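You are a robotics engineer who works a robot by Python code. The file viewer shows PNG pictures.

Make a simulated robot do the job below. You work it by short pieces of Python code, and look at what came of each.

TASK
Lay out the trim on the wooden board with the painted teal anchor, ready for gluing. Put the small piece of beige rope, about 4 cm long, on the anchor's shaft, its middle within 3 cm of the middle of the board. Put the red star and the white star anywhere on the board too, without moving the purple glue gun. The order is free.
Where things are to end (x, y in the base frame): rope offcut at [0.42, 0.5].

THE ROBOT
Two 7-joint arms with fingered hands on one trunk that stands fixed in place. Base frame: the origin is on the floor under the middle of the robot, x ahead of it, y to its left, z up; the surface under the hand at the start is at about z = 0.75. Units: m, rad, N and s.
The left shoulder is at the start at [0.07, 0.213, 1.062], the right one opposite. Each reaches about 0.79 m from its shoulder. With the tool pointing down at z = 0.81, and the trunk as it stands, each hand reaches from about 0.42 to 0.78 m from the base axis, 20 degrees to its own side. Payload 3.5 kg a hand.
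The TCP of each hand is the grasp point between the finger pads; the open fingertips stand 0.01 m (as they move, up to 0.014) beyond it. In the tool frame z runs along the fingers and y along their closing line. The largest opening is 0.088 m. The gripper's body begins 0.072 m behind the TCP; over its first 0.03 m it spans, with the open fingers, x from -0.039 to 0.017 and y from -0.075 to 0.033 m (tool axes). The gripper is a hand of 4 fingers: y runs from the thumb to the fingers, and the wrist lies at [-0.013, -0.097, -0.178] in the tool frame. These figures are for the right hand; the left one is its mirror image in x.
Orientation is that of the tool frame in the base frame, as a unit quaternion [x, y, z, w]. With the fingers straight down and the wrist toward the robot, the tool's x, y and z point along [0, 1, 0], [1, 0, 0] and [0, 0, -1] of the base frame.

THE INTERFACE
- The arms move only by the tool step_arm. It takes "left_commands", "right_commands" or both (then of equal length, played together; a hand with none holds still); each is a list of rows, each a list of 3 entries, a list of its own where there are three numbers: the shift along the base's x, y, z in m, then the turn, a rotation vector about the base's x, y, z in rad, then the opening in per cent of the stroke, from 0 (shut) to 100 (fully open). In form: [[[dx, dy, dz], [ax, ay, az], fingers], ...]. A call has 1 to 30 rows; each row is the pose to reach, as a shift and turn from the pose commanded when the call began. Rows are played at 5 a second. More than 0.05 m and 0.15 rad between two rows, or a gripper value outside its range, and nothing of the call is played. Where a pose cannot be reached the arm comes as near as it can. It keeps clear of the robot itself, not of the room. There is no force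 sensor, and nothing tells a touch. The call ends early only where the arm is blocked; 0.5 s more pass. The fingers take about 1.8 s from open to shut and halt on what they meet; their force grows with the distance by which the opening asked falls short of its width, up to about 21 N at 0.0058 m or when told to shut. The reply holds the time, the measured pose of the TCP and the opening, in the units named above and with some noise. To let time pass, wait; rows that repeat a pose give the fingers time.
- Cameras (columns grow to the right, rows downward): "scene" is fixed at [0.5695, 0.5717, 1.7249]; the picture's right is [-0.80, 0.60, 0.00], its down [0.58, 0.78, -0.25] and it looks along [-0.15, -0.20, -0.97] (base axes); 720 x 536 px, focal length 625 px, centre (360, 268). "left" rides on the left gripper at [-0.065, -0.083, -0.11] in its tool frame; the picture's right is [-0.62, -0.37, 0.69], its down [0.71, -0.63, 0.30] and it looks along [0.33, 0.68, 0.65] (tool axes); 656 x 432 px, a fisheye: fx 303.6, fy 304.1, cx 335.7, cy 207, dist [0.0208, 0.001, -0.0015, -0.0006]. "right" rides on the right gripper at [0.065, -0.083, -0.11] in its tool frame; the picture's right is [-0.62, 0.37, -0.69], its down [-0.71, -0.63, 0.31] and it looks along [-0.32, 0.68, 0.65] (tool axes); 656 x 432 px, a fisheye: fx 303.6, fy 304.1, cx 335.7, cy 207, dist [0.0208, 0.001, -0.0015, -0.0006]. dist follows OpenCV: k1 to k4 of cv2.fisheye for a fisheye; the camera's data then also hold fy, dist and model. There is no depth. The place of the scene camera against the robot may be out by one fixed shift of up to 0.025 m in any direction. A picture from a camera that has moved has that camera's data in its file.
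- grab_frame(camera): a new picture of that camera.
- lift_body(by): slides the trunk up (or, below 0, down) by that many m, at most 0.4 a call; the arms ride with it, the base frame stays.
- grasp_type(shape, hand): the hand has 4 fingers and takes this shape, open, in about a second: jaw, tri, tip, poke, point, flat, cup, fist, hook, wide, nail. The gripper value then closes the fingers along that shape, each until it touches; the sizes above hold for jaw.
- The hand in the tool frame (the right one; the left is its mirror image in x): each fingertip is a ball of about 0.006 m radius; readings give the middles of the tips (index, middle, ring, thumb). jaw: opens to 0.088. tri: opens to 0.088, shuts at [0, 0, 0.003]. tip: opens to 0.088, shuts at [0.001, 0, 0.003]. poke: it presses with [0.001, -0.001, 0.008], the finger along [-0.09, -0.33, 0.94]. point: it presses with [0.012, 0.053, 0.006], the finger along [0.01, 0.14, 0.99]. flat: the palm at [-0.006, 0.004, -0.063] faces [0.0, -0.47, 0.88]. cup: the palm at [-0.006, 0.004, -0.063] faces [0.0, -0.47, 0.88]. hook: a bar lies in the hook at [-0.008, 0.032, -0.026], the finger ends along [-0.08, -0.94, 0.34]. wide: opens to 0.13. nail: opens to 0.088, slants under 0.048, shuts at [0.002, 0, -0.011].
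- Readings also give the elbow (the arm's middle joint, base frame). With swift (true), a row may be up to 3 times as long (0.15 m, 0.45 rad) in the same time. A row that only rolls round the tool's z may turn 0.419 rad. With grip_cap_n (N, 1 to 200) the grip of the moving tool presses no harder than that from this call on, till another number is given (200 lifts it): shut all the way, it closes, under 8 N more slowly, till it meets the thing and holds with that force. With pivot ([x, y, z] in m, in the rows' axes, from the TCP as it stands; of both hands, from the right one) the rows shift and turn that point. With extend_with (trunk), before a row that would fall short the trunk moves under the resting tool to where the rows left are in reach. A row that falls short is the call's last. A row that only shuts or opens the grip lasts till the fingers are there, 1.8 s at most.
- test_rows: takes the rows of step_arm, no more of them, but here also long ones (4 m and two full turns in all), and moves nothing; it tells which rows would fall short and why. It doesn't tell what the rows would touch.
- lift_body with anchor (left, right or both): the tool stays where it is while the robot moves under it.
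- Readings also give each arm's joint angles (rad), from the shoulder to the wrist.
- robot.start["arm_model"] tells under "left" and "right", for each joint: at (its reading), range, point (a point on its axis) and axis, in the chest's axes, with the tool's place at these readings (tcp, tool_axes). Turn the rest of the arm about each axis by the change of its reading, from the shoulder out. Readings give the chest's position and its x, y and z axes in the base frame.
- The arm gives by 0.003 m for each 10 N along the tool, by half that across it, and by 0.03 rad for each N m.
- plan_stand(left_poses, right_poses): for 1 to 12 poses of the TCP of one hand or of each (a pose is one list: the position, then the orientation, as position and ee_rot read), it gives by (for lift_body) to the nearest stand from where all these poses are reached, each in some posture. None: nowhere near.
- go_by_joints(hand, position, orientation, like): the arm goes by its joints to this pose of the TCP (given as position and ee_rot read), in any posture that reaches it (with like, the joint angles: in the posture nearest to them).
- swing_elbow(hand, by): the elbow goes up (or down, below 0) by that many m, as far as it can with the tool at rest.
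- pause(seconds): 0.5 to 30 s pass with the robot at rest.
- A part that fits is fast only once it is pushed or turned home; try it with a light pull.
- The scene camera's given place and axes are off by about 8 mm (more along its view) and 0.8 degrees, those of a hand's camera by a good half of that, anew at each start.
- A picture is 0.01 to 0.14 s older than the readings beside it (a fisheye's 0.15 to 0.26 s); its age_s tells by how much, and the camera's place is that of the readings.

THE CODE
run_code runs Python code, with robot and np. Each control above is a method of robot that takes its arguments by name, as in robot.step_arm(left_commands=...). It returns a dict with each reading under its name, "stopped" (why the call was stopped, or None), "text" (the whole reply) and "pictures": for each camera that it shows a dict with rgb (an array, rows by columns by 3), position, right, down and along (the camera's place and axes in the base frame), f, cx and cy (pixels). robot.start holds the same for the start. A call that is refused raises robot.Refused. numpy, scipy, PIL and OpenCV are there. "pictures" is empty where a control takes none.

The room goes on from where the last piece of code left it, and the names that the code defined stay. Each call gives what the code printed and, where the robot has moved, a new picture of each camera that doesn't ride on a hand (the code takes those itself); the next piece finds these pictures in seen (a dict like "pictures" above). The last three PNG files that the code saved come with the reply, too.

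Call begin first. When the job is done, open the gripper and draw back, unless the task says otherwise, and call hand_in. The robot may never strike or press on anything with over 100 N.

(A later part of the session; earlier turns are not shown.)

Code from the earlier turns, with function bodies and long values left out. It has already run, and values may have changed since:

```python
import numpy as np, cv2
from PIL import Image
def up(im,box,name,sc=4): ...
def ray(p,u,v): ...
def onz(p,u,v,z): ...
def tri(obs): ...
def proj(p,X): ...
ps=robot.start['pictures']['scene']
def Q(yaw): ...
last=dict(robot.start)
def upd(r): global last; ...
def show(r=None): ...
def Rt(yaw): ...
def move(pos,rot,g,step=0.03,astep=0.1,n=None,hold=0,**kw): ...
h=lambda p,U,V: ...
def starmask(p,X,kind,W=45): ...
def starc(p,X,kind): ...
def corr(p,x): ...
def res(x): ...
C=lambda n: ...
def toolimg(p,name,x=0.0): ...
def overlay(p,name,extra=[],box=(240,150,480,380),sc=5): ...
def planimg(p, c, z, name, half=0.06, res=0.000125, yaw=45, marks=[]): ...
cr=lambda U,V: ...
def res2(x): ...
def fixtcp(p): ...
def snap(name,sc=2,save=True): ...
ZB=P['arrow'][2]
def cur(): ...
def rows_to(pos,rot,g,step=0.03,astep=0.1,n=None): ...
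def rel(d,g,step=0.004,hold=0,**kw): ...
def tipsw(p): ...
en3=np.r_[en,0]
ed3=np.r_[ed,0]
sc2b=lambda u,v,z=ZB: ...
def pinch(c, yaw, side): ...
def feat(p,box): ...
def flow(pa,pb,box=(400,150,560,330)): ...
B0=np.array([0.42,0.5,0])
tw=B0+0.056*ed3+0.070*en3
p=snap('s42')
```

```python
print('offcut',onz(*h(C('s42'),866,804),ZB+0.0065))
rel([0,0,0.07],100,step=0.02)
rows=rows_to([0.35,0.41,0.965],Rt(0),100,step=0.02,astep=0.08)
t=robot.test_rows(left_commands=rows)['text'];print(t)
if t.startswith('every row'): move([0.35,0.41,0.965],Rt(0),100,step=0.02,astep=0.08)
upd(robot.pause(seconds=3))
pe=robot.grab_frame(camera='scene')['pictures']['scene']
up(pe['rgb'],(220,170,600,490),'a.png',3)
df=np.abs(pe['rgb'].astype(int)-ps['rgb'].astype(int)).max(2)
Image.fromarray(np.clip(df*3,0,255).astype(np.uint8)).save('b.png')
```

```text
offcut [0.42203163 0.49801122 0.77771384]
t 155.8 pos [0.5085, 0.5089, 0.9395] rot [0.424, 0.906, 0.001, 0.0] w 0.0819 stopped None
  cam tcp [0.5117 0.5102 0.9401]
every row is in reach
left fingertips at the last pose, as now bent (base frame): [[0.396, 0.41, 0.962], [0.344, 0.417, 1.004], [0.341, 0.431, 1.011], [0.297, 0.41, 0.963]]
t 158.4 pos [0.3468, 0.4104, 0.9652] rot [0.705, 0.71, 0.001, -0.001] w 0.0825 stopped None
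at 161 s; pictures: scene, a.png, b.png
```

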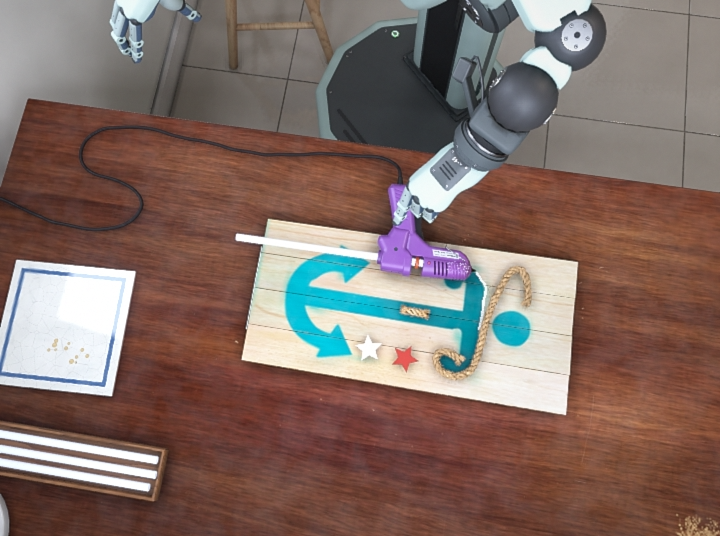

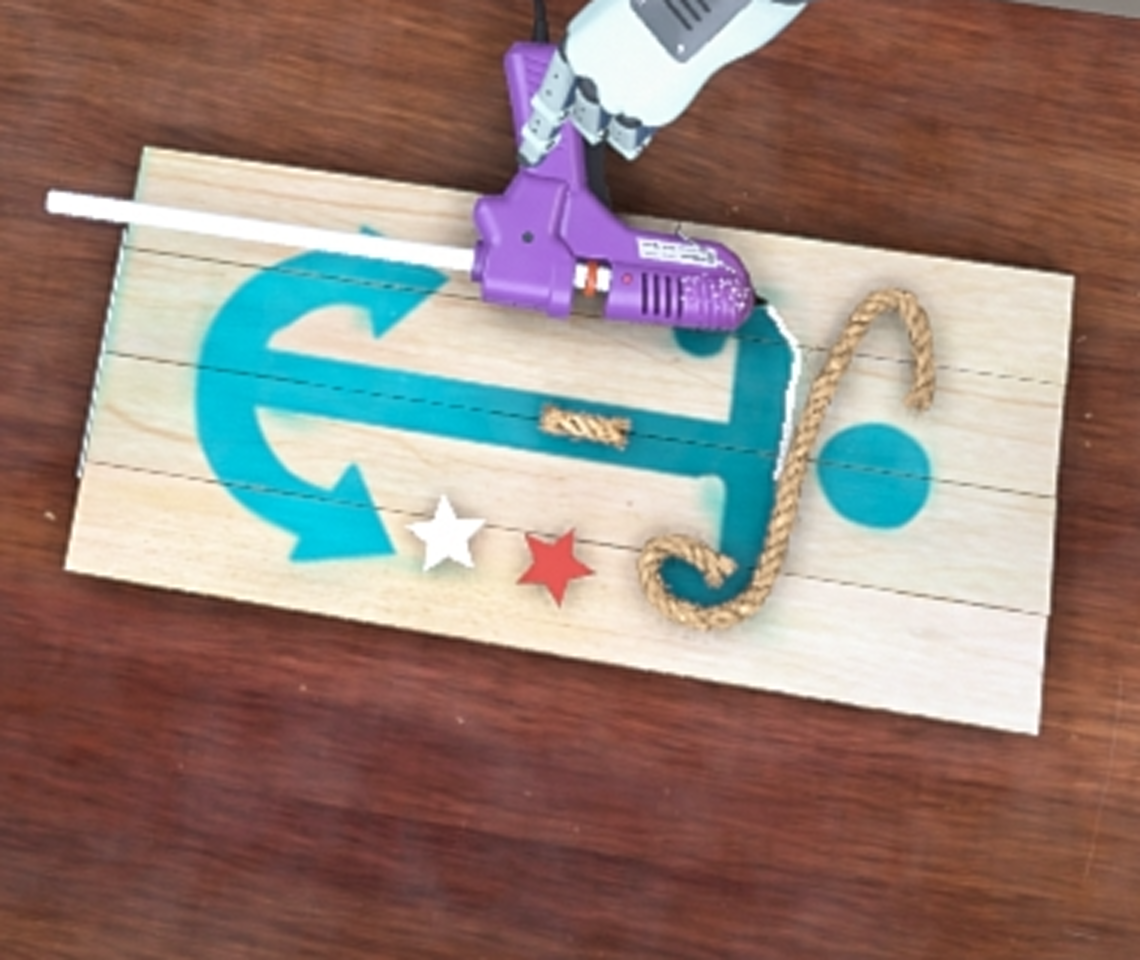

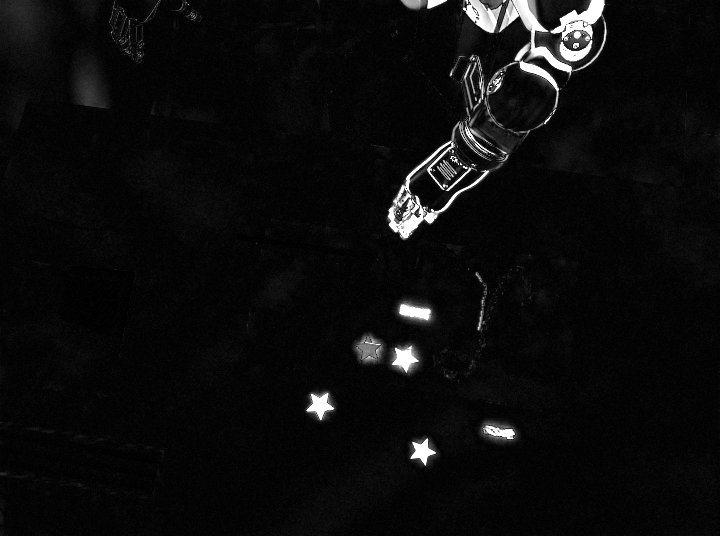

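Request:
hand_in()

```text
Handed in.
```

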